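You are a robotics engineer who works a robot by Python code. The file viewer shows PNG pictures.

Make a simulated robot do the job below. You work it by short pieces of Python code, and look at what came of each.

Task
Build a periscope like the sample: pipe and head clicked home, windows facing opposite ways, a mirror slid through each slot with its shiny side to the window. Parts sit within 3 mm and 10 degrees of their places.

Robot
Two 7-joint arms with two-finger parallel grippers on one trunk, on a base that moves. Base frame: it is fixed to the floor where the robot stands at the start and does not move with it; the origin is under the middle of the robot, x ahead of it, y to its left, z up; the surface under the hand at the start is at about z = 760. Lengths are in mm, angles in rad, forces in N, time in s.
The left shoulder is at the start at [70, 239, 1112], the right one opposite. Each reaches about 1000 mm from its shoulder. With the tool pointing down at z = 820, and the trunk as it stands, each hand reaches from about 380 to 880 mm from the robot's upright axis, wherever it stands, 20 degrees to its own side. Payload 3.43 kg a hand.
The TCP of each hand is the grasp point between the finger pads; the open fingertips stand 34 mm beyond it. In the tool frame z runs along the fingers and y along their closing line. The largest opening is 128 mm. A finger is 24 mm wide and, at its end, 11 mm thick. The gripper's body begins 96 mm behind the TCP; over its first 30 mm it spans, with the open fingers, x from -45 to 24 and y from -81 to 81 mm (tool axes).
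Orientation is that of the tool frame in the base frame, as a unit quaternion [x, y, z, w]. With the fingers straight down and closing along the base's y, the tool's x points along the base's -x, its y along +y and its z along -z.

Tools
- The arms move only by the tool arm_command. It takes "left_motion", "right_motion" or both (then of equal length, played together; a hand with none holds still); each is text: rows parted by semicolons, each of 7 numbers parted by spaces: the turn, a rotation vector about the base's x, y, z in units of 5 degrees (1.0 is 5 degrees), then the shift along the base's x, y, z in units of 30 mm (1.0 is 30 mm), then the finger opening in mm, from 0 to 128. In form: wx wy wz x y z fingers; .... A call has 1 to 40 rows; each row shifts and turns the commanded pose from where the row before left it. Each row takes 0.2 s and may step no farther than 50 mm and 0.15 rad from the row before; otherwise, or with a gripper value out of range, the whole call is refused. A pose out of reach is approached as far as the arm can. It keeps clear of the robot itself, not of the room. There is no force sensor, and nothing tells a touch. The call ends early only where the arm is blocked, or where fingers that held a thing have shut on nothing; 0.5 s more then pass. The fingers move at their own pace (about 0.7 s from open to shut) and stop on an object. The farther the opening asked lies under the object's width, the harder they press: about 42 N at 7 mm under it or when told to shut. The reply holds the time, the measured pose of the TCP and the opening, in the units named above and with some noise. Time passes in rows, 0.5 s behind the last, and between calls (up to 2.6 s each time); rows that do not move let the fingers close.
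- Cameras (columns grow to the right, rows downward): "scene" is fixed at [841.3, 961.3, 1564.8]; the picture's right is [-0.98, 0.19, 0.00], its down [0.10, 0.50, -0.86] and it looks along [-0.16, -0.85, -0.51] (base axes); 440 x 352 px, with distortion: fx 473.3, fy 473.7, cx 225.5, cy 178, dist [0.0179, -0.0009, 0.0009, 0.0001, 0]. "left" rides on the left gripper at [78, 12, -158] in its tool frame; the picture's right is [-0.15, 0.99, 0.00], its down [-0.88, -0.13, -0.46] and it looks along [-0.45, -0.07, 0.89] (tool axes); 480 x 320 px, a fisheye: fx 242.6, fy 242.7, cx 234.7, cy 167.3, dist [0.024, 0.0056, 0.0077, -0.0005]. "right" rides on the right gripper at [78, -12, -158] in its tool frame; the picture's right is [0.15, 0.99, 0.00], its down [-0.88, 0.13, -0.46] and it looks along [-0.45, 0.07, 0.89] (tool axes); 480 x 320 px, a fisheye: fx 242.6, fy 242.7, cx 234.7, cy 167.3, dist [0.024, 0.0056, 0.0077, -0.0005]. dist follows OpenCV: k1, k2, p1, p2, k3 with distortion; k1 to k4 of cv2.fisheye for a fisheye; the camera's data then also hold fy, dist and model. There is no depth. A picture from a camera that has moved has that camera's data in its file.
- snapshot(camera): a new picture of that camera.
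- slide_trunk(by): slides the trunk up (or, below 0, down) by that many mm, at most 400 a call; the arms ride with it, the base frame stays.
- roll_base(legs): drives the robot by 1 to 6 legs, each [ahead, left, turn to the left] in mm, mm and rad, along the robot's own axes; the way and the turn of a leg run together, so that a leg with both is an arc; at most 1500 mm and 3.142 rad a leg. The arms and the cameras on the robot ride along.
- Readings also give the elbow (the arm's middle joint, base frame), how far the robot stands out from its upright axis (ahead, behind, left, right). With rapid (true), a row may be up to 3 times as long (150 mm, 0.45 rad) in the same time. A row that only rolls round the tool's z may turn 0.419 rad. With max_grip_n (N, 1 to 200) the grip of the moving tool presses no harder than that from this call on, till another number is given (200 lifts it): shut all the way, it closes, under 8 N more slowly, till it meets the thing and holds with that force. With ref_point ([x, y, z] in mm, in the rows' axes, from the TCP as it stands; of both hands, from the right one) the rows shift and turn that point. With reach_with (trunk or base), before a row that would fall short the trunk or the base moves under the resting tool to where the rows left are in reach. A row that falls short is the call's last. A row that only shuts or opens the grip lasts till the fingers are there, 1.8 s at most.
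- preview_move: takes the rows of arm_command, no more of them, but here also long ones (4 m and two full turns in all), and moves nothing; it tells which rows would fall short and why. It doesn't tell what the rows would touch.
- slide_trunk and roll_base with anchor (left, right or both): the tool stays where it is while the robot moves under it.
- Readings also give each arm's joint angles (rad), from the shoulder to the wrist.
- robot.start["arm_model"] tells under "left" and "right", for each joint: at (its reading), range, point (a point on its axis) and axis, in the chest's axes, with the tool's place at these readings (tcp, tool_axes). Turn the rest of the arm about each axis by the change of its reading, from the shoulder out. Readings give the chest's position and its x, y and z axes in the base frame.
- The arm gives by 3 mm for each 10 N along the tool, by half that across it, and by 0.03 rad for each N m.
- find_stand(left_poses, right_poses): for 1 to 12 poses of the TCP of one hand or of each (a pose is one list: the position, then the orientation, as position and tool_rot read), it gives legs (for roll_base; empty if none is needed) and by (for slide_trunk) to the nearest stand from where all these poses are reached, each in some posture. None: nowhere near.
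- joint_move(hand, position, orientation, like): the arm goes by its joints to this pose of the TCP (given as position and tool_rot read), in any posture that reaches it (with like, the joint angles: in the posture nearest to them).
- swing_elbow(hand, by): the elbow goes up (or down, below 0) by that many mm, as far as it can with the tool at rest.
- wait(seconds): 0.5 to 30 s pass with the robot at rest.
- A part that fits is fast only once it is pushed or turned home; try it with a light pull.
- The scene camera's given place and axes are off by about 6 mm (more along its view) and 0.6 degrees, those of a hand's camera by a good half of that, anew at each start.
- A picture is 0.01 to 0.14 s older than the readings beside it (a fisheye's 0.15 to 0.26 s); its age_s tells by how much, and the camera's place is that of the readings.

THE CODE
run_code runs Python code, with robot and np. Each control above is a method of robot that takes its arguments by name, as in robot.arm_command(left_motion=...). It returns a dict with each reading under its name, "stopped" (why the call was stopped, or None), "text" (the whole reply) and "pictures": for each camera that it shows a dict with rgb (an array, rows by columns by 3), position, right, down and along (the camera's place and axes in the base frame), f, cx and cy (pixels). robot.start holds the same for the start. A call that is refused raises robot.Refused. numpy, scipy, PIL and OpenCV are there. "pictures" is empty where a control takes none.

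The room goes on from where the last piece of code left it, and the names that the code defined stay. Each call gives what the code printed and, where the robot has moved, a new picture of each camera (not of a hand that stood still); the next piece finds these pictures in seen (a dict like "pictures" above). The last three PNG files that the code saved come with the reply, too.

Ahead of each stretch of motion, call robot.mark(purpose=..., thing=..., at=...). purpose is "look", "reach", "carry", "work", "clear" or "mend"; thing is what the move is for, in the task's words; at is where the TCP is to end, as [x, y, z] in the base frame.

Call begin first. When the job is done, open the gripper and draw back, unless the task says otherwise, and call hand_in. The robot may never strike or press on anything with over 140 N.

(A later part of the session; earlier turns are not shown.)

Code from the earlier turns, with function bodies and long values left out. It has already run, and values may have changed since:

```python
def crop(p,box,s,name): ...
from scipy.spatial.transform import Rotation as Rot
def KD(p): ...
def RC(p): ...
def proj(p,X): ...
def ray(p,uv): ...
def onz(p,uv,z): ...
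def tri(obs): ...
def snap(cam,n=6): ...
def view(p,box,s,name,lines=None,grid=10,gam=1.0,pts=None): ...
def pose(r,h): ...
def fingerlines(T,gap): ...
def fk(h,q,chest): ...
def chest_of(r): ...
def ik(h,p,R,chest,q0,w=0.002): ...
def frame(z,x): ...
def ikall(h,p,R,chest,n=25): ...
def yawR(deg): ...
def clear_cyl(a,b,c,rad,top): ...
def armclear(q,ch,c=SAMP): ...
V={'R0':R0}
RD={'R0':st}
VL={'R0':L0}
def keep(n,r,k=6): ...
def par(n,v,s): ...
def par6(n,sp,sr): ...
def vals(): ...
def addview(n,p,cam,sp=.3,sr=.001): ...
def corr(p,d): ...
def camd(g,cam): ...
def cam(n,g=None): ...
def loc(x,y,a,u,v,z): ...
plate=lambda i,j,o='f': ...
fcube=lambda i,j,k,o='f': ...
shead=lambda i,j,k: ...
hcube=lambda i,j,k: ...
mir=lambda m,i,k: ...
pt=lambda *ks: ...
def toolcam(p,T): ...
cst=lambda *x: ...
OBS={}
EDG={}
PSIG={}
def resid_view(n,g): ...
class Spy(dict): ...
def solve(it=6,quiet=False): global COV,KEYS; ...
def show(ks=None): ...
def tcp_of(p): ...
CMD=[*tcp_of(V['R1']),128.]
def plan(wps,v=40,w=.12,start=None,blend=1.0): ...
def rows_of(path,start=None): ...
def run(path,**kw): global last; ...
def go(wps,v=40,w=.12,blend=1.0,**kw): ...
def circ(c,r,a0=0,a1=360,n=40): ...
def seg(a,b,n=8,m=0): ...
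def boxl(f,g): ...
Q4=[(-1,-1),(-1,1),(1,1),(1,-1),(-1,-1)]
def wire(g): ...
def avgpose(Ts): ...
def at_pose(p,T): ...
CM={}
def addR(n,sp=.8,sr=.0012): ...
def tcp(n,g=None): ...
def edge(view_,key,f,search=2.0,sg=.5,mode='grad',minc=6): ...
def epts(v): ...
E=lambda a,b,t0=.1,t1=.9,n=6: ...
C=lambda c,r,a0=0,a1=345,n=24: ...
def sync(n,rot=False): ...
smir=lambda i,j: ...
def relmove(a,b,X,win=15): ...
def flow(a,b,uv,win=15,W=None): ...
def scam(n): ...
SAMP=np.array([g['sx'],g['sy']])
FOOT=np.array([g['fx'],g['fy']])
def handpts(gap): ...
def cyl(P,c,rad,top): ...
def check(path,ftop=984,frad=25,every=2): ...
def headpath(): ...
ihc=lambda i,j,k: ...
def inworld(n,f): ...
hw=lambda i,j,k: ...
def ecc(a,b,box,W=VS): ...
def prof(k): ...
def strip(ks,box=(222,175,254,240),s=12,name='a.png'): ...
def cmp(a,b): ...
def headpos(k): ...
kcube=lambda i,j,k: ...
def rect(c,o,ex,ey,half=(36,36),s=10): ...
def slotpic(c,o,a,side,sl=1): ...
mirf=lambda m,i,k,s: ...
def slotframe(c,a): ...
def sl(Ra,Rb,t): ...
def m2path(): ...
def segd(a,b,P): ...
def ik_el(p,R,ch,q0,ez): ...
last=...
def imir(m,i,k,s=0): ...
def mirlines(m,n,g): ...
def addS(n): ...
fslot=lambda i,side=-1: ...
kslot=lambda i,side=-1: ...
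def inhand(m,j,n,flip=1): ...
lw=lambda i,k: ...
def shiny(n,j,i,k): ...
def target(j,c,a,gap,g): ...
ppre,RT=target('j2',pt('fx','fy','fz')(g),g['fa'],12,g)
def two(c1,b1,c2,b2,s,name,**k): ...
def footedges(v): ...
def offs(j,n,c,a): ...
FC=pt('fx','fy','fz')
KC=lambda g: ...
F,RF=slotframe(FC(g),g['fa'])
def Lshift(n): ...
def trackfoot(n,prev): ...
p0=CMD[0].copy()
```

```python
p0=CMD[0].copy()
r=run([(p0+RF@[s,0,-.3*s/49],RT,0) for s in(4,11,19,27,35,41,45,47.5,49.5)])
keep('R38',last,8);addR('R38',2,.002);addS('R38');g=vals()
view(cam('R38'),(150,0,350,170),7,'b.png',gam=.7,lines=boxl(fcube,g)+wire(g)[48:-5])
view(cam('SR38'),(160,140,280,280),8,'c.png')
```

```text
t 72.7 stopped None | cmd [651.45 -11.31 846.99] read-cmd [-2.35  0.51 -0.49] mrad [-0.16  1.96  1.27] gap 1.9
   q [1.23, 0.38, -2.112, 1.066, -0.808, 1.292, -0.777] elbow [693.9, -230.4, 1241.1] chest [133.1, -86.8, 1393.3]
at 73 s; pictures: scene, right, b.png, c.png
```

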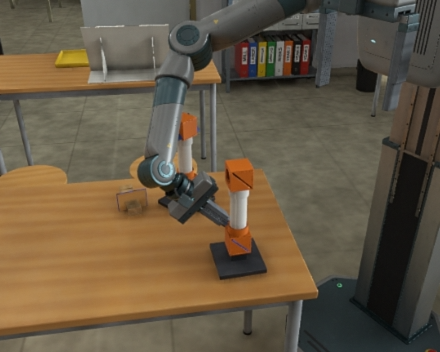

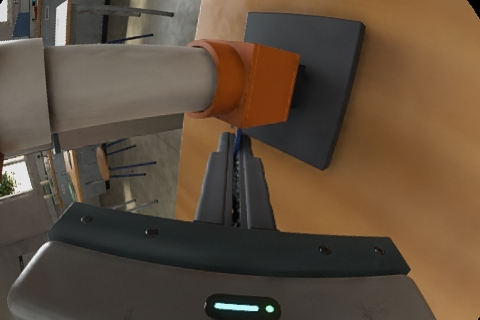

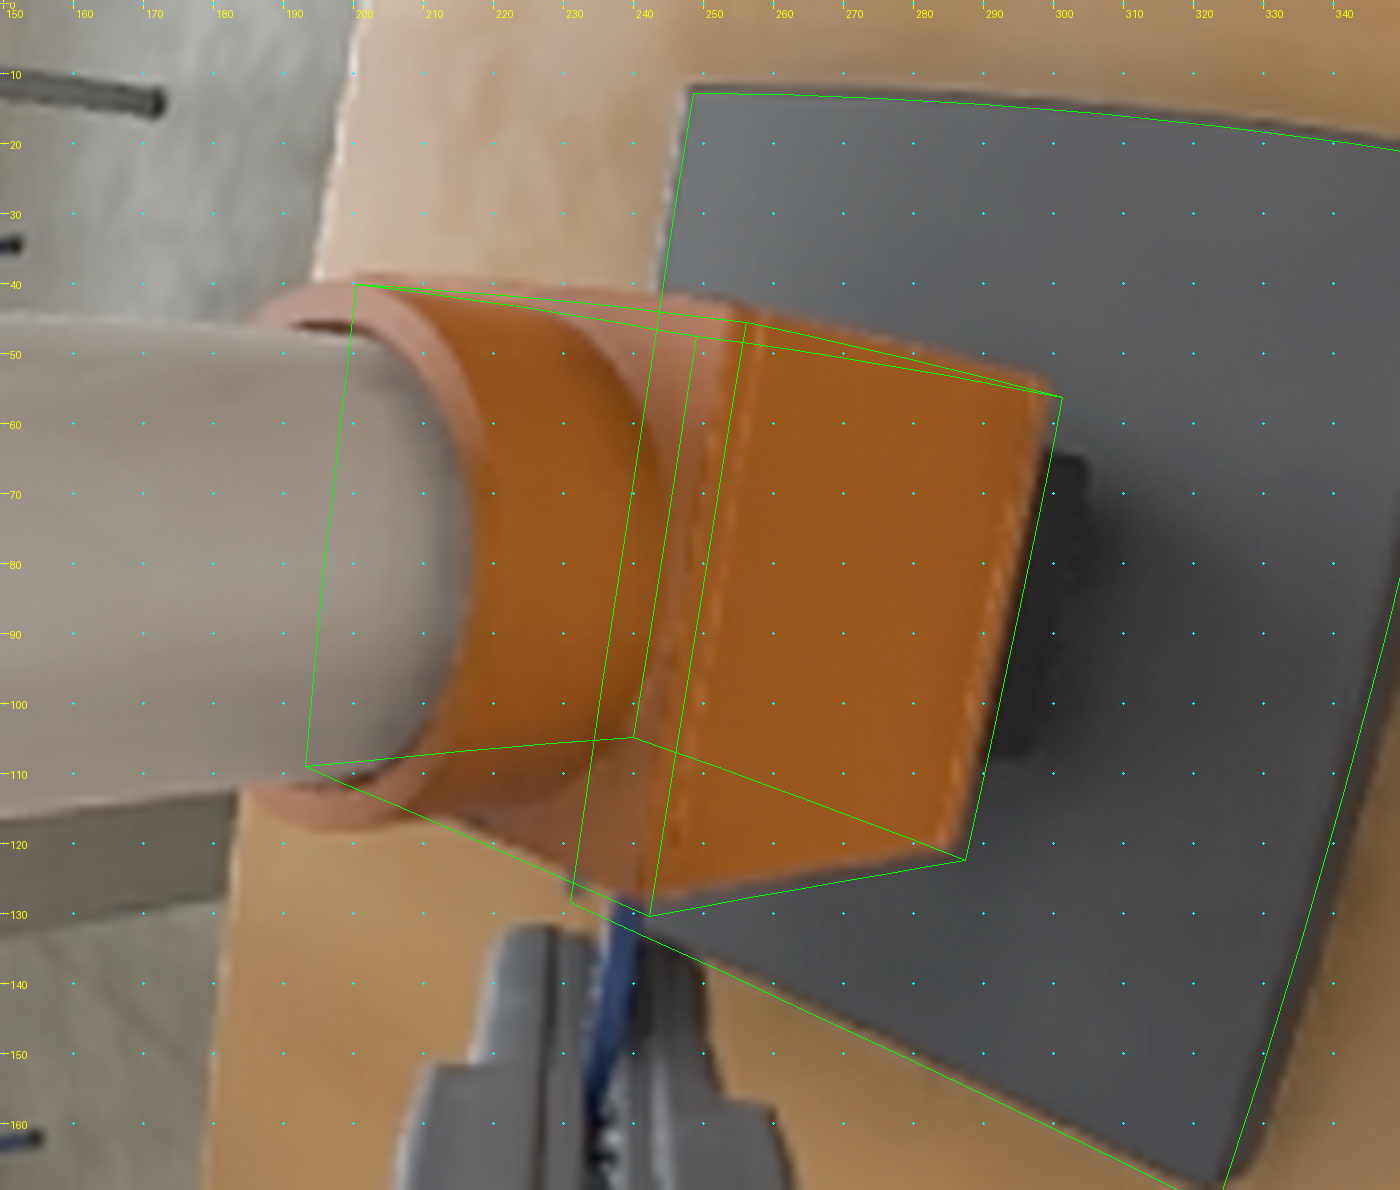

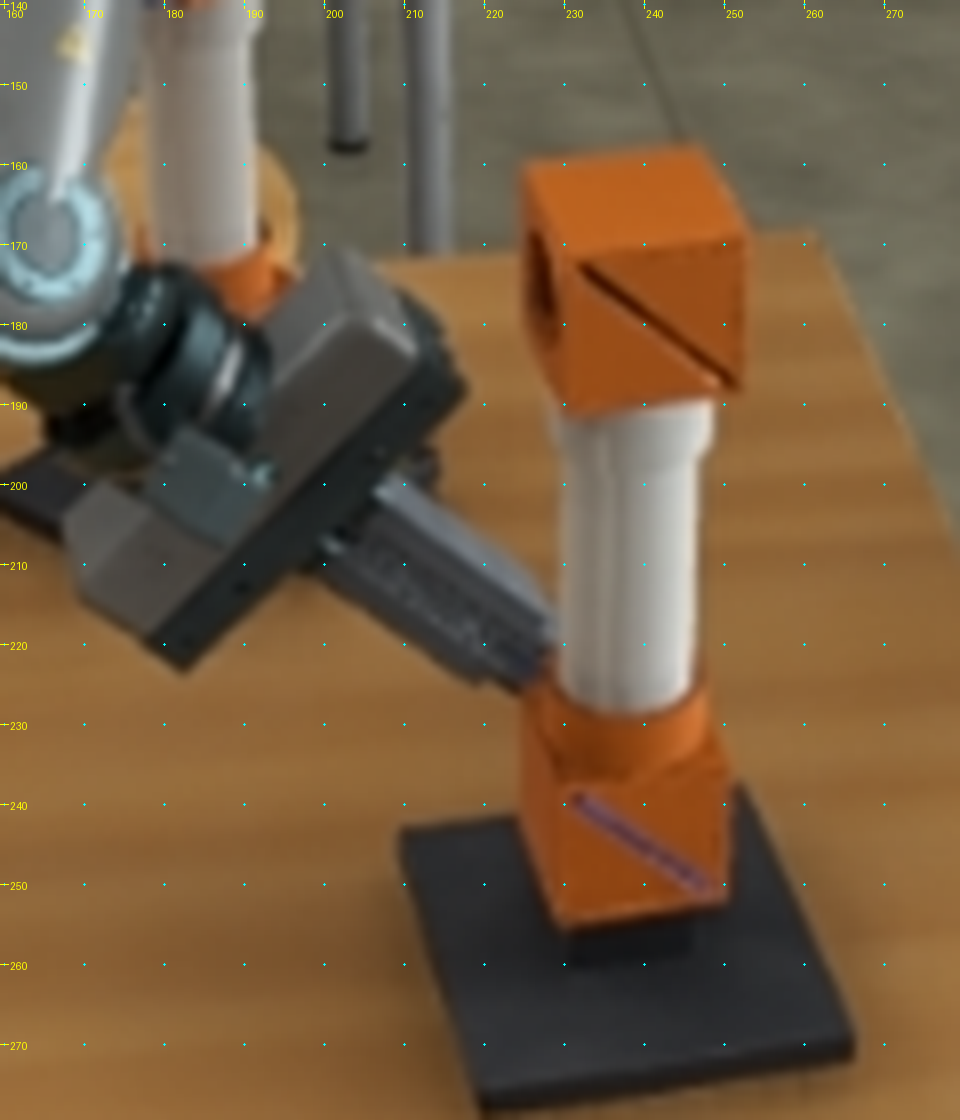

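```python
OBS['R38']=[(fcube(1,1,-1),(299.8,54.2)),(fcube(1,-1,-1),(286.2,120.6)),(fcube(1,1,1),(254,42.4)),(fcube(1,-1,1),(240.5,128.3)),(plate(-1,1),(247.8,11.7)),(fcube(-1,1,1),(200,38.4))]
solve(2,True)
def cubeedges(v,cb):
    edge(v,'c1',E(cb(1,1,1),cb(1,1,-1),.2,.9),1.5);edge(v,'c2',E(cb(1,-1,1),cb(1,-1,-1),.45,.9),1.5);edge(v,'c3',E(cb(1,-1,-1),cb(1,1,-1)),1.5);edge(v,'c4',E(cb(1,1,1),cb(-1,1,1),.25,.8),1.5)
cubeedges('R38',fcube);solve(2,True);o=offs('j2','R38',FC,'fa')
p0=CMD[0].copy();D=-o[4,0];print(D)
robot.mark(purpose='work',thing='mirror',at=(p0+RF@[D,0,0]).tolist())
r=run([(p0+RF@[s*D,-o[4,1]*s*.7,0],RT,0) for s in(.2,.5,.8,1)])
keep('R39',last,8);addR('R39',2,.002);addS('R39');g=vals()
view(cam('R39'),(150,0,350,170),7,'b.png',gam=.7)
view(cam('SR39'),(160,140,280,280),8,'c.png')
```

```text
[[ 27.66  -0.31   0.71   0.23   0.22   0.72]
 [ 27.53  -0.4    0.71   0.28   0.34   0.72]
 [-58.26  -0.38   0.51   0.28   0.27   0.73]
 [-58.39  -0.47   0.51   0.32   0.38   0.73]
 [-15.37  -0.39   0.61   0.24   0.23   0.71]]
15.36548383514246
t 73.9 stopped None | cmd [651.07   4.06 846.8 ] read-cmd [-1.97  0.74 -0.4 ] mrad [-0.16  1.96  1.27] gap 1.9
   q [1.223, 0.347, -2.103, 1.028, -0.803, 1.304, -0.771] elbow [690.9, -218.5, 1239.6] chest [133.0, -86.6, 1393.3]
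at 74 s; pictures: scene, right, b.png, c.png
```

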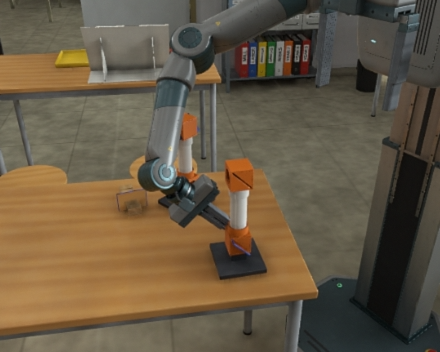

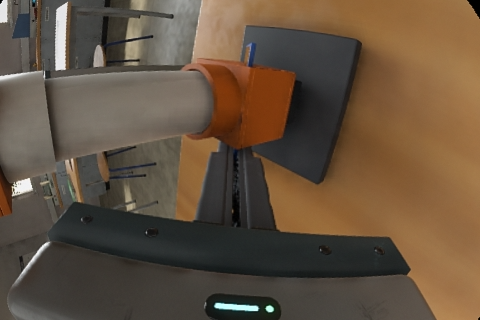

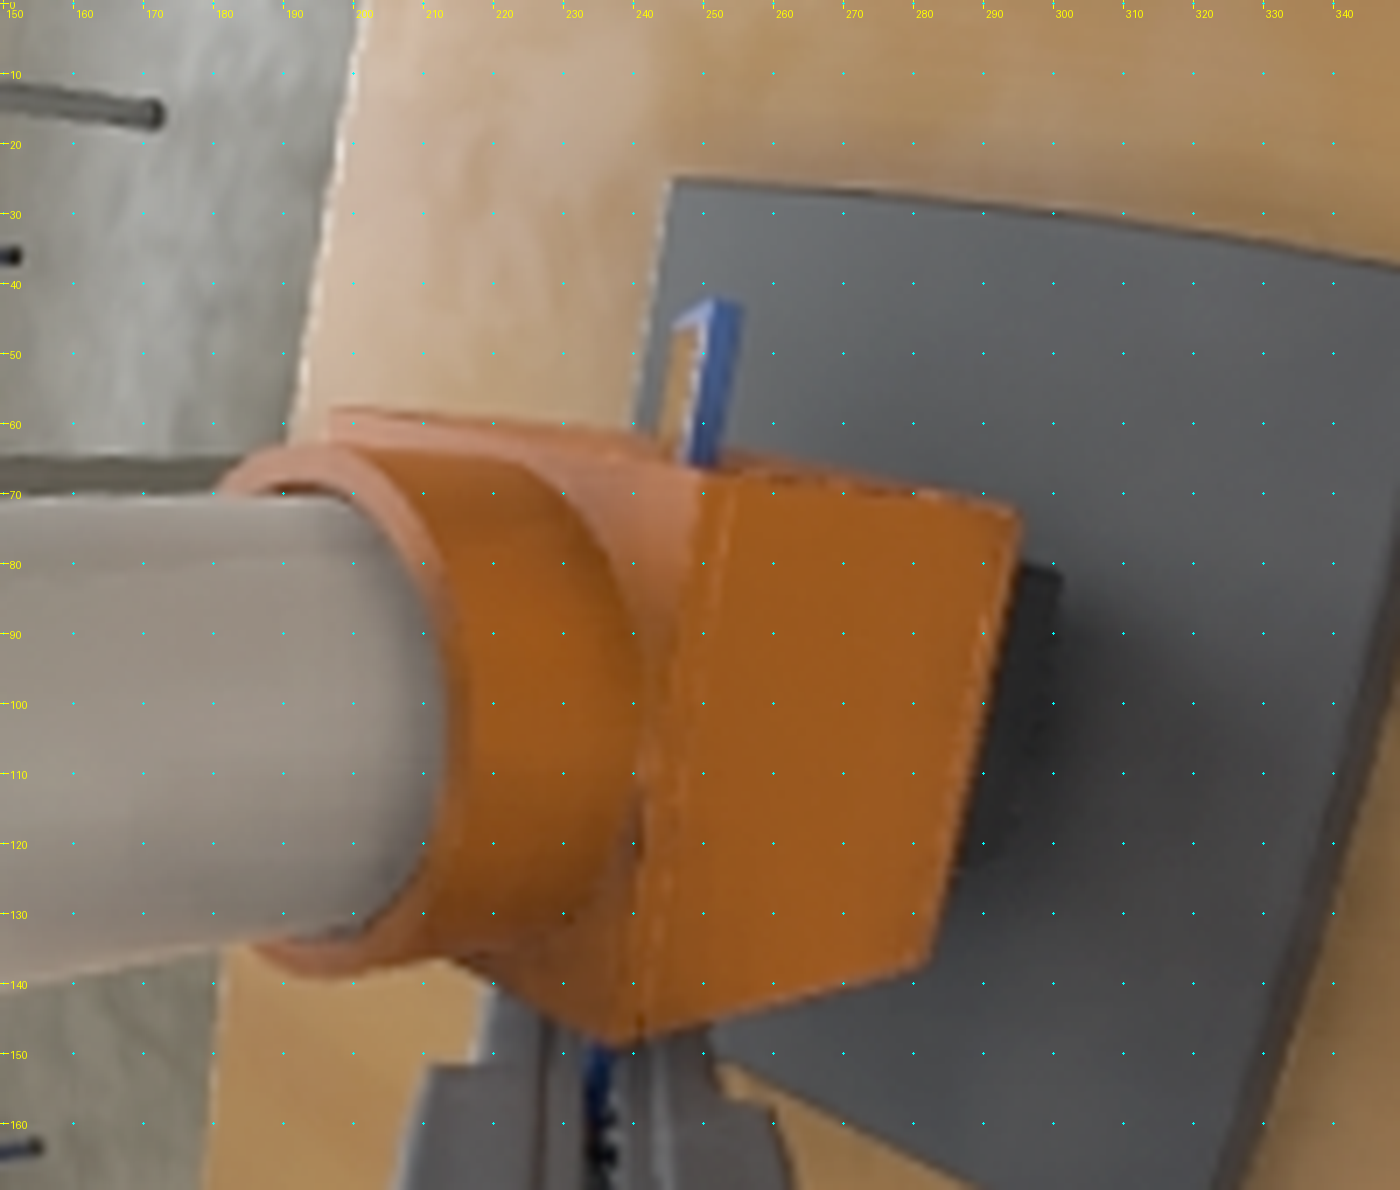

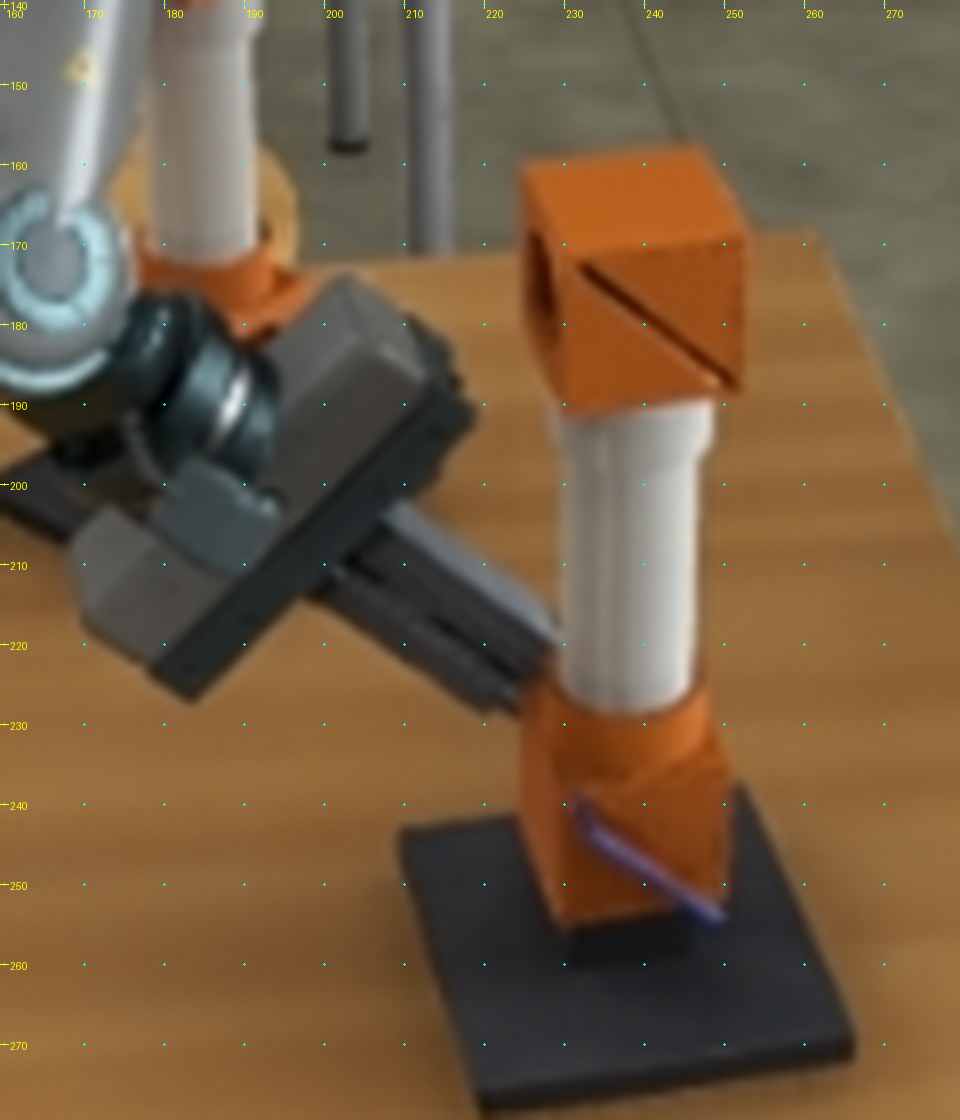

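```python
keep('R39',last,8);addR('R39',2,.002)
OBS['R39']=[(fcube(1,1,-1),(296,72.2)),(fcube(1,-1,-1),(282.3,136.7)),(fcube(1,1,1),(249.8,66.2)),(fcube(1,-1,1),(236.7,149.5)),(plate(-1,1),(245.4,25)),(fcube(-1,1,1),(197,57.6))]
solve(2,True);cubeedges('R39',fcube);EDG.pop('R39c1',0);EDG.pop('R39c4',0);solve(2,True);o=offs('j2','R39',FC,'fa');print(flow('R32','R39',[(251,44)],9));headpos('R39')
g=vals();sync('R39')
d1=np.array([np.cos(g['m1a']),np.sin(g['m1a']),0]);RM1=frame((0,0,-1),-d1);pm1=np.array([g['m1x'],g['m1y'],821.5])+d1*(g['ml']/2-.3);print(pm1)
p0=CMD[0].copy()
path=[(p0,RT,18),(p0+RF@[-2,0,0],RT,26)]+plan([(p0+RF@[-22,0,-35],RT,30),((770,-70,905),sl(RT,RM1,.2),34),((880,-150,930),sl(RT,RM1,.65),34),(pm1+[0,0,85],RM1,34),(pm1+[0,0,62],RM1,32)],v=38,w=.14,start=[p0+RF@[-2,0,0],RT,26],blend=.8)
check(path,1037,38,1)
```

```text
[[ 42.32   0.04   0.41   0.31   0.23   0.82]
 [ 42.2   -0.11   0.41   0.34   0.35   0.82]
 [-43.61  -0.14   0.25   0.35   0.27   0.83]
 [-43.72  -0.28   0.25   0.37   0.39   0.83]
 [ -0.7   -0.12   0.33   0.31   0.24   0.81]]
[[ 0.22 -0.5 ]]
R39 top 159.61 bottom 191.60 left 224.01 pipe centre 238.26 236.45
[ 928.57 -224.53  821.5 ]
0 [651.   3. 845.] err 0.0 margin 0.47 elbow [ 690. -213. 1234.] forearm axis to sample/own 126 144 hand 154 0
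1 [651.   1. 845.] err 0.0 margin 0.47 elbow [ 690. -215. 1234.] forearm axis to sample/own 125 145 hand 152 0
2 [661.  -7. 856.] err 0.0 margin 0.47 elbow [ 694. -222. 1242.] forearm axis to sample/own 128 158 hand 144 4
3 [683. -21. 870.] err 0.0 margin 0.47 elbow [ 699. -230. 1252.] forearm axis to sample/own 134 181 hand 128 19
4 [713. -38. 884.] err 0.0 margin 0.46 elbow [ 703. -232. 1264.] forearm axis to sample/own 147 205 hand 106 49
5 [744. -55. 895.] err 0.0 margin 0.46 elbow [ 706. -232. 1273.] forearm axis to sample/own 160 229 hand 88 83
6 [771. -71. 904.] err 0.0 margin 0.46 elbow [ 708. -234. 1282.] forearm axis to sample/own 171 249 hand 80 116
7 [791. -85. 910.] err 0.0 margin 0.45 elbow [ 711. -240. 1290.] forearm axis to sample/own 179 262 hand 78 136
8 [809. -98. 914.] err 0.0 margin 0.44 elbow [ 714. -249. 1299.] forearm axis to sample/own 186 274 hand 77 146
9 [ 827. -112.  918.] err 0.0 margin 0.44 elbow [ 716. -259. 1308.] forearm axis to sample/own 192 287 hand 77 159
10 [ 845. -125.  922.] err 0.0 margin 0.44 elbow [ 718. -272. 1316.] forearm axis to sample/own 197 299 hand 80 176
11 [ 863. -138.  926.] err 0.0 margin 0.44 elbow [ 719. -286. 1324.] forearm axis to sample/own 201 313 hand 81 188
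12 [ 879. -152.  928.] err 0.0 margin 0.44 elbow [ 719. -302. 1330.] forearm axis to sample/own 203 325 hand 86 202
13 [ 891. -167.  925.] err 0.0 margin 0.45 elbow [ 718. -321. 1333.] forearm axis to sample/own 198 334 hand 92 216
14 [ 901. -183.  920.] err 0.0 margin 0.45 elbow [ 715. -342. 1334.] forearm axis to sample/own 192 344 hand 72 234
15 [ 912. -199.  915.] err 0.0 margin 0.46 elbow [ 711. -363. 1333.] forearm axis to sample/own 186 355 hand 61 257
16 [ 922. -214.  909.] err 0.0 margin 0.48 elbow [ 706. -382. 1330.] forearm axis to sample/own 180 368 hand 62 279
17 [ 928. -224.  899.] err 0.0 margin 0.43 elbow [ 703. -391. 1323.] forearm axis to sample/own 172 376 hand 56 286
18 [ 929. -225.  884.] err 0.0 margin 0.41 elbow [ 702. -385. 1313.] forearm axis to sample/own 162 373 hand 56 286
[ 1.37  0.77 -2.07  1.08 -1.38  0.94 -2.59] every row is in reach
at 74 s; pictures: scene
```

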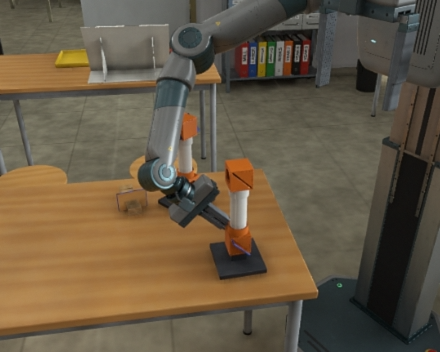

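```python
robot.mark(purpose='clear',thing='mirror',at=path[1][0].tolist())
r=run(path[:2]);keep('R40',r,3)
robot.mark(purpose='reach',thing='second mirror',at=path[-1][0].tolist())
r=run(path[2:]);keep('R41',r);addR('R41',1.2,.002)
view(cam('R41'),(170,20,320,170),7,'a.png',lines=wire(vals())[24:-3],gam=.7)
view(V['R40'],(180,20,320,170),6,'b.png',gam=.7)
```

```text
t 75.2 stopped None | cmd [650.89   0.59 845.32] read-cmd [-2.69  1.91  1.68] mrad [-2.02  2.7   0.47] gap 25.8
   q [1.223, 0.351, -2.103, 1.03, -0.803, 1.306, -0.773] elbow [688.7, -221.6, 1237.5] chest [133.0, -86.7, 1393.3]
t 79.7 stopped None | cmd [ 928.57 -224.53  883.5 ] read-cmd [-2.97  1.73  0.1 ] mrad [0.   0.   4.23] gap 32.7
   q [1.386, 0.775, -2.087, 1.112, -1.389, 0.934, -2.571] elbow [700.4, -388.9, 1320.5] chest [132.8, -86.5, 1392.8]
at 80 s; pictures: scene, right, a.png, b.png
```

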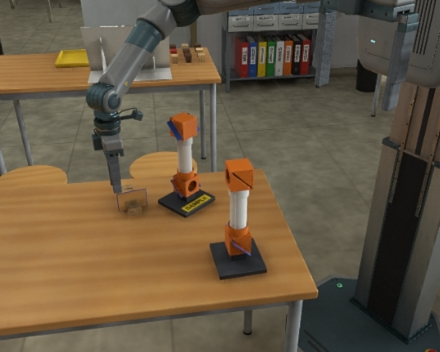

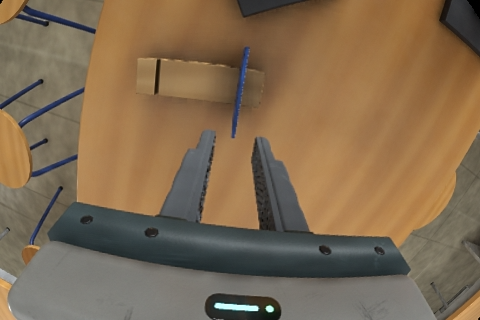

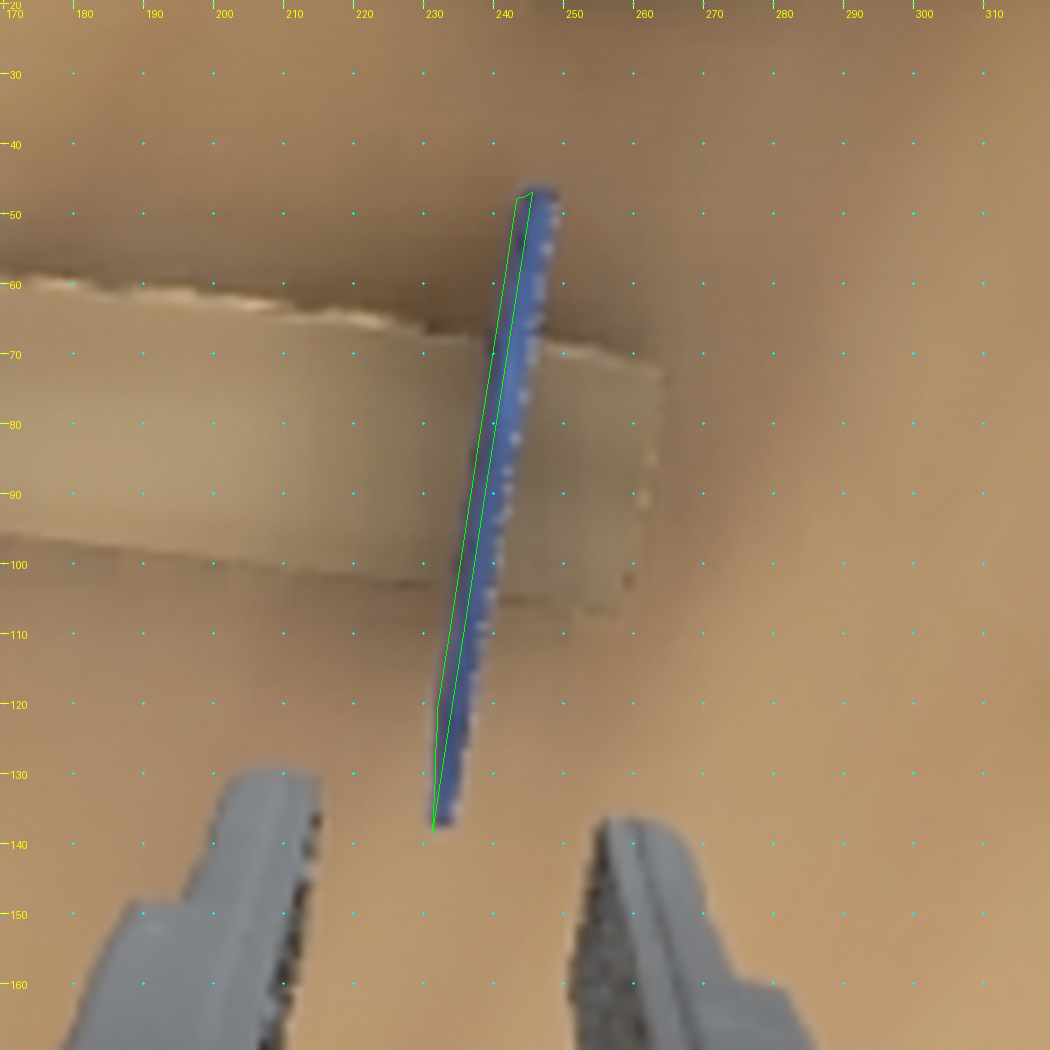

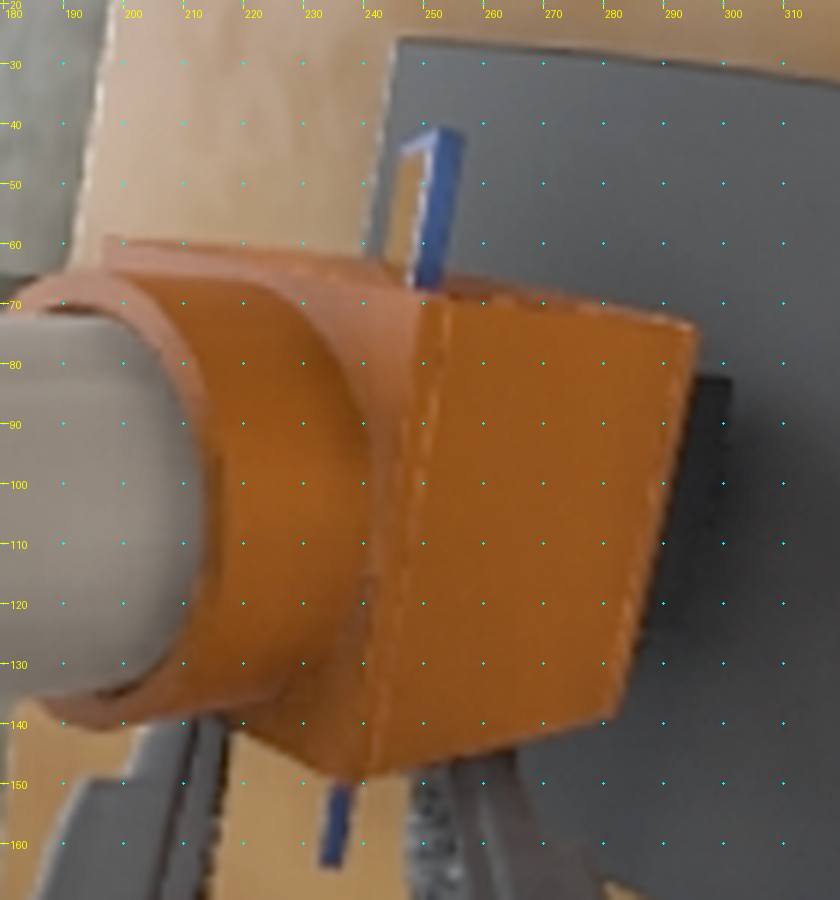

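```python
addR('R40',2,.002)
for k in('n2','n1'): par(k+'d',0,5);par(k+'u',0,1);par(k+'n',0,.7)
def setmir(k,c,a,i,kk,s=0):
    def f(g):
        F,RF=slotframe(c(g),g[a]);return F+RF@[g[k+'d']+i*g['ml']/2,g[k+'n']+1.5*s,g[k+'u']-kk*g['mw']/2]
    return f
u=np.array([u for _,u in OBS['R39']]);fl=flow('R39','R40',u,11);print(fl.tolist())
OBS['R40']=[(OBS['R39'][i][0],tuple(u[i]+fl[i])) for i in(0,1,4,5)]+[(setmir('n2',FC,'fa',1,1),(254.3,40.7)),(setmir('n2',FC,'fa',-1,1),(234.4,164.2))]
OBS['R41']=[(mir('m1',-1,1),(247.2,46.2)),(mir('m1',1,1),(232.6,137.8))];PSIG['R41']=.4
solve(3,True);show('n2d n2u n2n');headpos('R41')
g=vals();sync('R41');print(CMD[0],Rot.from_matrix(tcp('R41')[1]@RM1.T).as_rotvec()*1e3)
d1=np.array([np.cos(g['m1a']),np.sin(g['m1a']),0]);pm1=np.array([g['m1x'],g['m1y'],821.5])+d1*(g['ml']/2+.2)
RM1c=Rot.from_rotvec([0,0,-.003]).as_matrix()@RM1
robot.mark(purpose='reach',thing='second mirror',at=pm1.tolist())
r=go([(pm1+[0,0,35],RM1c,26),(pm1,RM1c,19)],v=22)
keep('R42',r);addR('R42',1.2,.002)
view(cam('R42'),(90,0,320,180),6,'a.png',lines=wire(vals())[24:-3],gam=.7)
two(cam('R42'),(225,30,275,80),cam('R42'),(210,125,260,175),14,'b.png',gam=.7)
```

```text
[[1.19366455078125, 1.4181594848632812], [0.561279296875, 1.3537445068359375], [0.7040557861328125, 1.401458740234375], [-8.1689453125, 88.81587219238281], [0.419525146484375, 0.7794170379638672], [0.1246490478515625, 1.4264793395996094]]
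n2d 1.2±0.4; n2u 0.4±0.8; n2n -0.2±0.3
R41 top 159.63 bottom 191.58 left 223.97 pipe centre 238.23 237.96
[ 927.24 -223.88  883.49] [-0.45  0.59  3.92]
t 81.9 stopped None | cmd [ 928.96 -224.37  821.5 ] read-cmd [-1.36  1.37 -1.7 ] mrad [-0.37  3.98  3.05] gap 17.7
   q [1.25, 0.695, -2.044, 0.932, -1.349, 0.881, -2.66] elbow [693.9, -362.6, 1269.2] chest [132.7, -86.5, 1392.8]
at 82 s; pictures: scene, right, a.png, b.png
```

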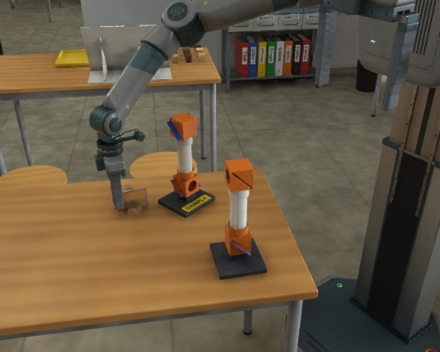

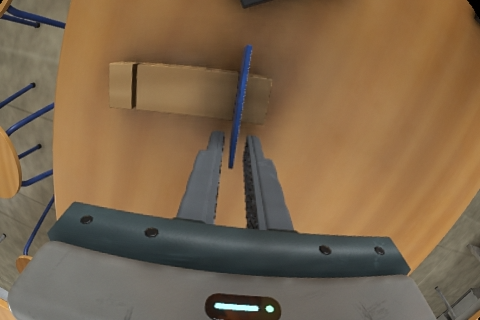

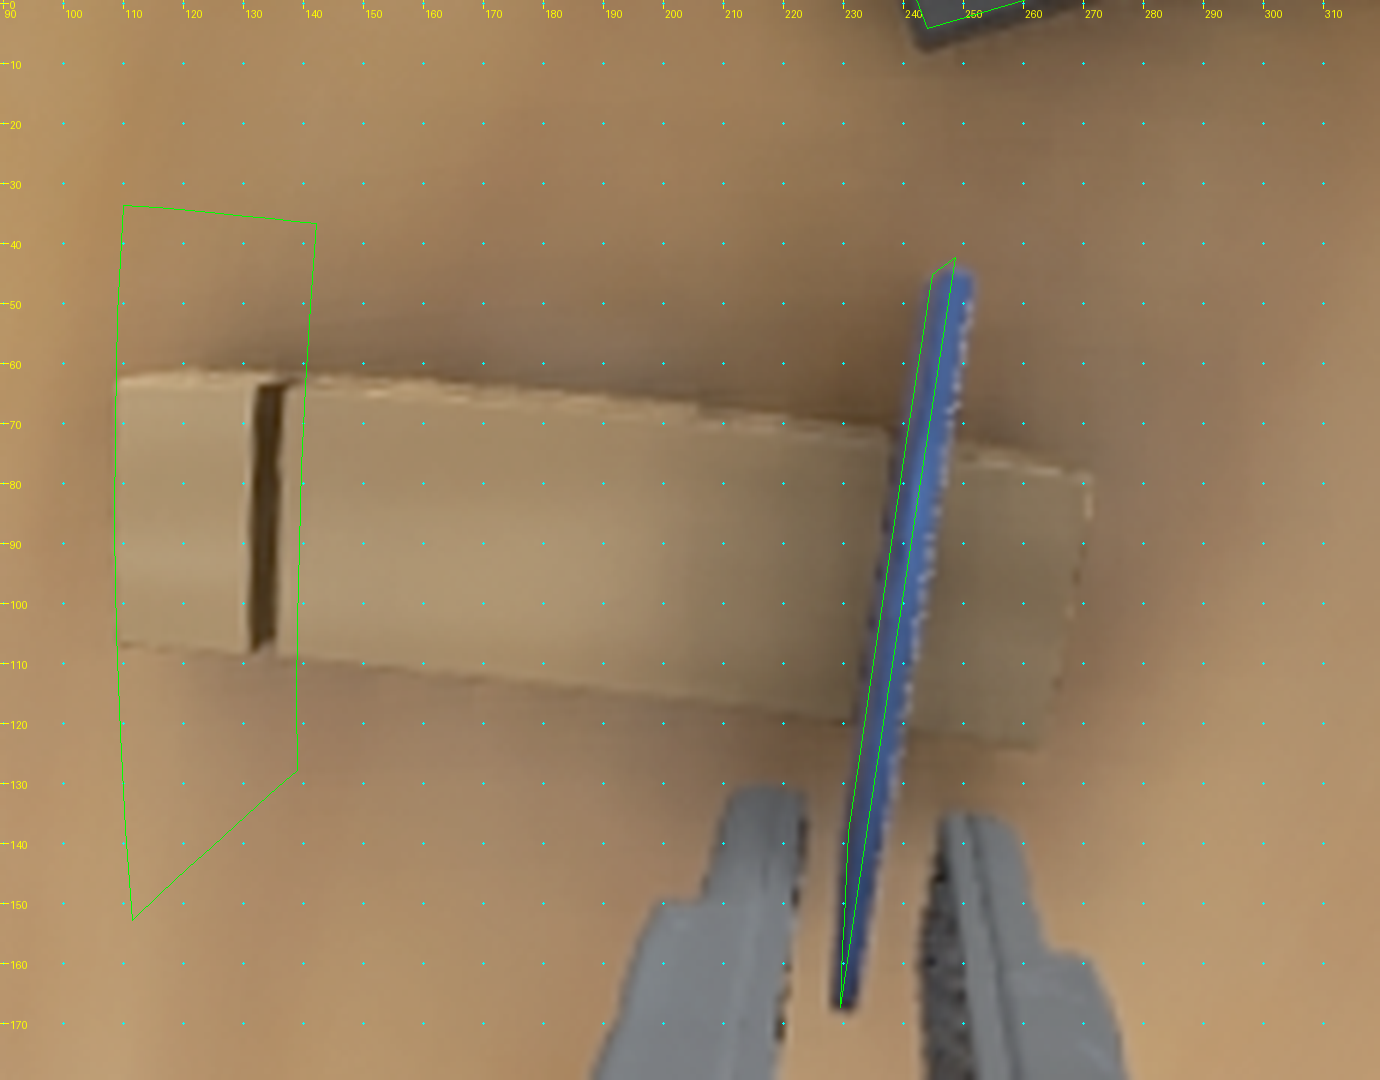

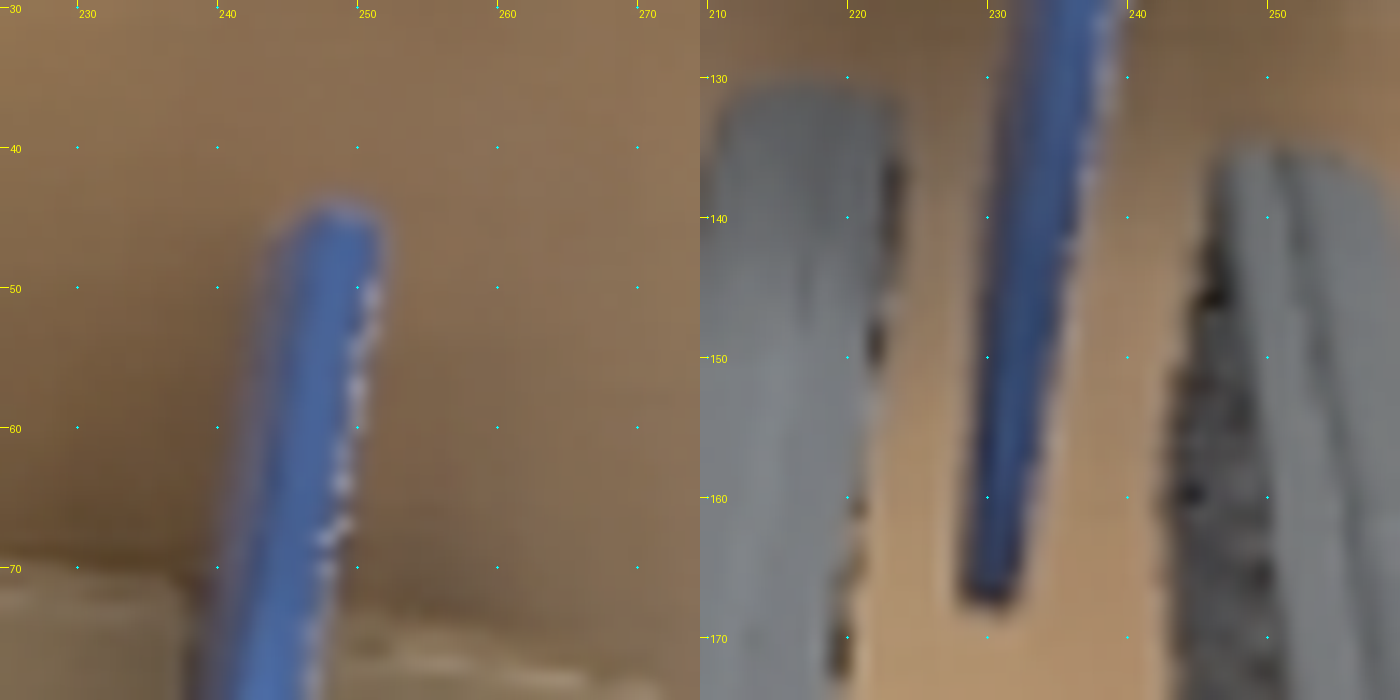

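```python
OBS['R42']=[(mir('m1',-1,1),(249.4,43.8)),(mir('m1',1,1),(230.1,168.0)),(plate(1,1,'s'),(244.5,5))];PSIG['R42']=.4
solve(3,True);g=vals();T=tcp('R42');print([T[1].T@(mir('m1',i,k)(g)-T[0]) for i,k in Q4[:4]])
sync('R42');pm1=np.array([g['m1x'],g['m1y'],T[0][2]+.3])+d1*(g['ml']/2-.2);print(pm1,CMD[0])
RM1c=Rot.from_rotvec([0,-.002,0]).as_matrix()@RM1c
r=run([(pm1,RM1c,12),(pm1,RM1c,0)])
```

```text
[array([84.31, -2.02, 56.43]), array([84.56, -2.04, -3.87]), array([-1.31, -1.99, -4.22]), array([-1.56, -1.97, 56.07])]
[ 928.6  -224.4   820.53] [ 927.13 -222.65  820.23]
t 82.7 stopped None | cmd [ 928.6  -224.4   820.53] read-cmd [ 0.7  -0.8   1.67] mrad [-1.99  1.82  3.05] gap 1.9
   q [1.25, 0.698, -2.042, 0.929, -1.349, 0.88, -2.665] elbow [695.0, -366.3, 1267.2] chest [132.7, -86.4, 1392.8]
at 83 s; pictures: scene, right
```

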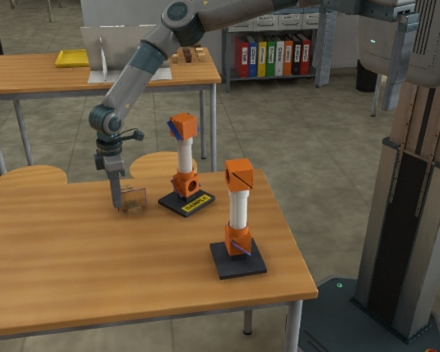

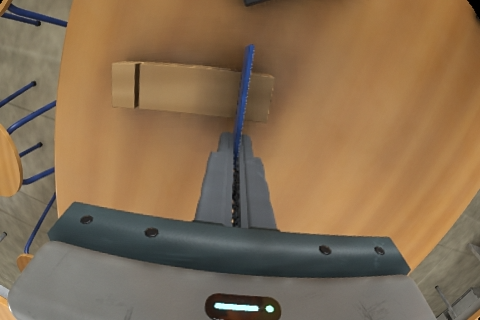

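```python
keep('R43',last,8);addR('R43',1.2,.002)
two(cam('R43'),(225,30,275,80),cam('R43'),(210,125,260,175),14,'b.png',gam=.6)
print(flow('R42','R43',[(134,64),(134,108),(110,64),(270,79),(262,123),(244,7)],11))
K,RK=slotframe(KC(g),g['ka']);ppre=K+RK@[-(27+85.8+14),0,-28];print(ppre)
def m1path(): return plan([(pm1+[0,0,45],RM1c,0),(pm1+[0,30,100],sl(RM1,RK,.1),0),((865,-110,990),sl(RM1,RK,.5),0),(ppre+[70,0,5],sl(RM1,RK,.87),0),(ppre,RK,0)],v=30,w=.13,blend=.9)
path=m1path();check(path,1037,38,1)
MPTS=np.array([(x,0,z) for x in np.linspace(0,86,6) for z in(-2,28,58)])
print([ (int(cyl(MPTS@R.T+p,SAMP,50,1040)),int(cyl(MPTS@R.T+p,FOOT,27,1038))) for p,R,_ in path])
```

```text
[[ 2.52 -0.28]
 [ 2.81 -0.67]
 [ 2.7   0.2 ]
 [ 0.77 -3.25]
 [-1.69 -2.13]
 [ 2.44 -1.73]]
[ 653.86  -80.6  1031.24]
0 [ 929. -224.  834.] err 0.0 margin 0.34 elbow [ 698. -364. 1275.] forearm axis to sample/own 126 359 hand 55 286
1 [ 929. -223.  856.] err 0.0 margin 0.38 elbow [ 701. -373. 1292.] forearm axis to sample/own 142 364 hand 56 285
2 [ 929. -214.  883.] err 0.0 margin 0.46 elbow [ 705. -371. 1310.] forearm axis to sample/own 163 365 hand 62 283
3 [ 928. -201.  907.] err 0.0 margin 0.48 elbow [ 710. -360. 1324.] forearm axis to sample/own 184 364 hand 68 272
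4 [ 922. -187.  926.] err 0.0 margin 0.47 elbow [ 714. -346. 1334.] forearm axis to sample/own 200 360 hand 80 256
5 [ 912. -173.  939.] err 0.0 margin 0.46 elbow [ 718. -331. 1340.] forearm axis to sample/own 211 353 hand 97 238
6 [ 901. -158.  950.] err 0.0 margin 0.45 elbow [ 720. -315. 1344.] forearm axis to sample/own 222 348 hand 107 225
7 [ 891. -144.  962.] err 0.0 margin 0.45 elbow [ 722. -299. 1348.] forearm axis to sample/own 232 344 hand 106 217
8 [ 880. -130.  974.] err 0.0 margin 0.45 elbow [ 723. -284. 1350.] forearm axis to sample/own 242 341 hand 111 213
9 [ 867. -116.  985.] err 0.0 margin 0.45 elbow [ 723. -271. 1352.] forearm axis to sample/own 250 339 hand 116 212
10 [ 848. -107.  995.] err 0.0 margin 0.44 elbow [ 723. -269. 1357.] forearm axis to sample/own 254 334 hand 110 207
11 [ 823. -101. 1004.] err 0.0 margin 0.44 elbow [ 724. -275. 1364.] forearm axis to sample/own 256 327 hand 96 184
12 [ 797.  -96. 1012.] err 0.0 margin 0.43 elbow [ 724. -282. 1370.] forearm axis to sample/own 255 317 hand 87 159
13 [ 771.  -90. 1021.] err 0.0 margin 0.42 elbow [ 724. -290. 1376.] forearm axis to sample/own 254 307 hand 85 135
14 [ 745.  -85. 1029.] err 0.0 margin 0.42 elbow [ 724. -299. 1381.] forearm axis to sample/own 252 297 hand 90 113
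15 [ 718.  -82. 1034.] err 0.0 margin 0.41 elbow [ 723. -309. 1385.] forearm axis to sample/own 245 284 hand 98 95
16 [ 690.  -81. 1034.] err 0.0 margin 0.39 elbow [ 722. -321. 1386.] forearm axis to sample/own 232 268 hand 101 83
17 [ 667.  -81. 1032.] err 0.0 margin 0.38 elbow [ 721. -331. 1386.] forearm axis to sample/own 220 254 hand 88 78
18 [ 654.  -81. 1031.] err 0.0 margin 0.38 elbow [ 720. -336. 1386.] forearm axis to sample/own 213 246 hand 81 77
[ 1.61  0.66 -2.19  1.55 -0.76  1.34 -0.62] every row is in reach
[(69, 329), (69, 328), (69, 318), (70, 301), (70, 281), (73, 257), (80, 233), (93, 210), (108, 187), (116, 166), (111, 143), (100, 118), (94, 94), (95, 71), (102, 50), (112, 31), (117, 19), (123, 16), (128, 14)]
at 83 s; pictures: scene, b.png
```

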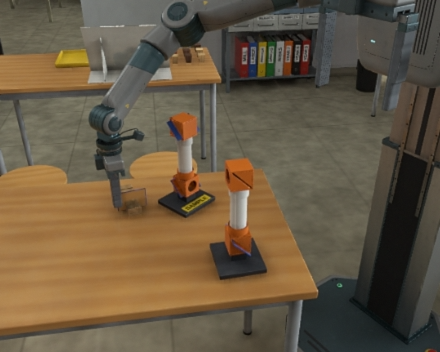

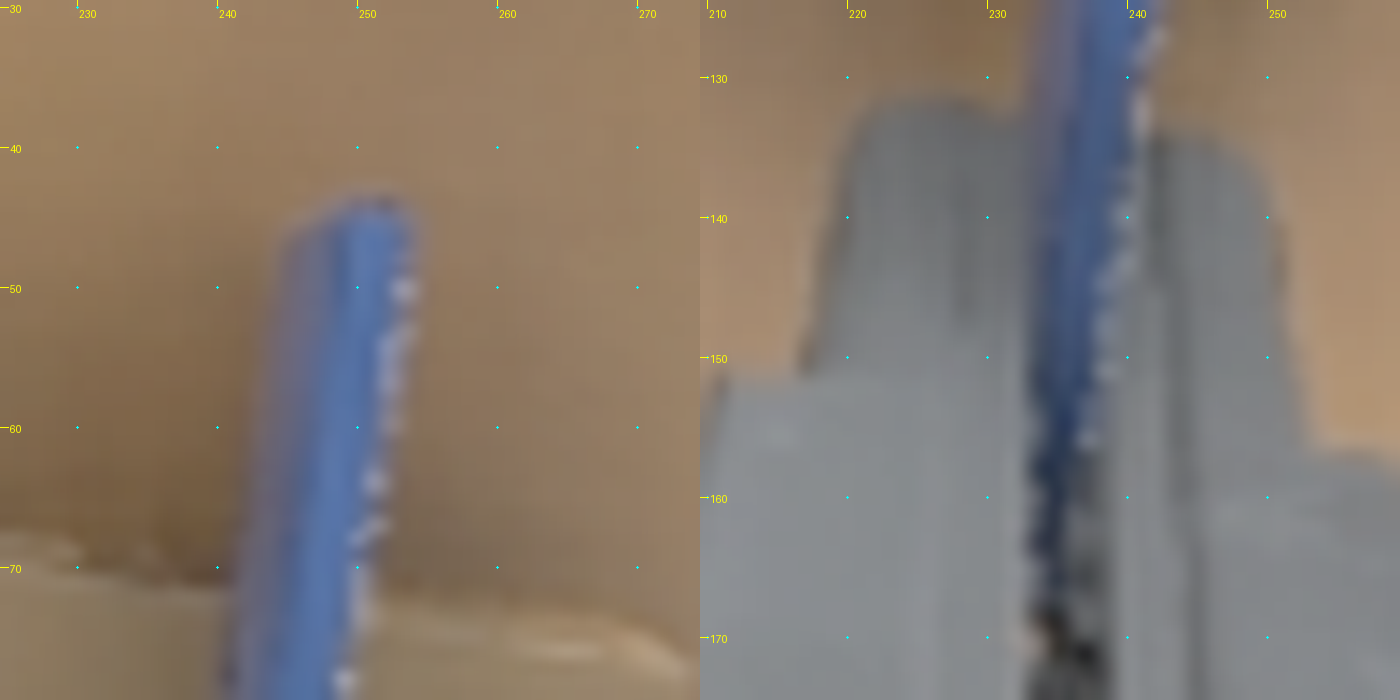

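```python
OBS['R43']=[(mir('m1',-1,1),(251.7,43.3)),(mir('m1',1,1),(233.5,167.6)),(plate(1,1,'s'),(246.9,3.8))];PSIG['R43']=.5
solve(2,True)
for k,v_,s_ in(('x',42,1),('z',27,1),('y',0,.3),('a',0,.006),('b',0,.006),('c',0,.01)): par('j1'+k,v_,s_)
inhand('m1','j1','R43',-1);g=vals();sync('R43')
ppre,RK=target('j1',KC(g),g['ka'],13,g);print(ppre)
robot.mark(purpose='carry',thing='second mirror',at=ppre.tolist())
r=run(m1path())
```

```text
in hand [42.37  0.01 26.85] -0.0004919004471732622
[ 653.    -79.17 1030.43]
t 87.5 stopped None | cmd [ 653.    -79.17 1030.43] read-cmd [0.5  0.07 3.17] mrad [-1.5   4.47  2.18] gap 2.1
   q [1.614, 0.661, -2.185, 1.574, -0.757, 1.337, -0.604] elbow [718.9, -339.6, 1386.8] chest [133.1, -85.9, 1390.8]
at 88 s; pictures: scene, right
```

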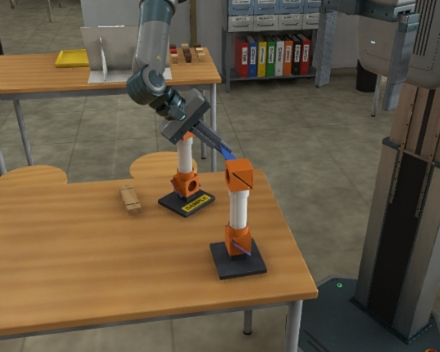

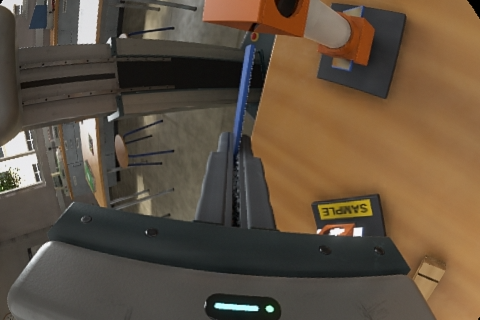

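```python
keep('R44',last,10);addR('R44',2,.002);addS('R44');addview('LR44',VL['R44'],'cL',1.2,.0017);print(Lshift('R44'))
g=vals()
view(cam('R44'),(190,0,320,80),11,'a.png',gam=.7)
view(cam('R44'),(170,0,480,180),5,'b.png',gam=.7,lines=boxl(fcube,g)+boxl(kcube,g)+wire(g)[48:-5],grid=20)
two(cam('SR44'),(195,125,265,195),cam('LR44'),(55,80,135,150),10,'c.png',lines=mirlines('j1','R44',g))
```

```text
[-0.37 -1.19]
at 88 s; pictures: a.png, b.png, c.png
```

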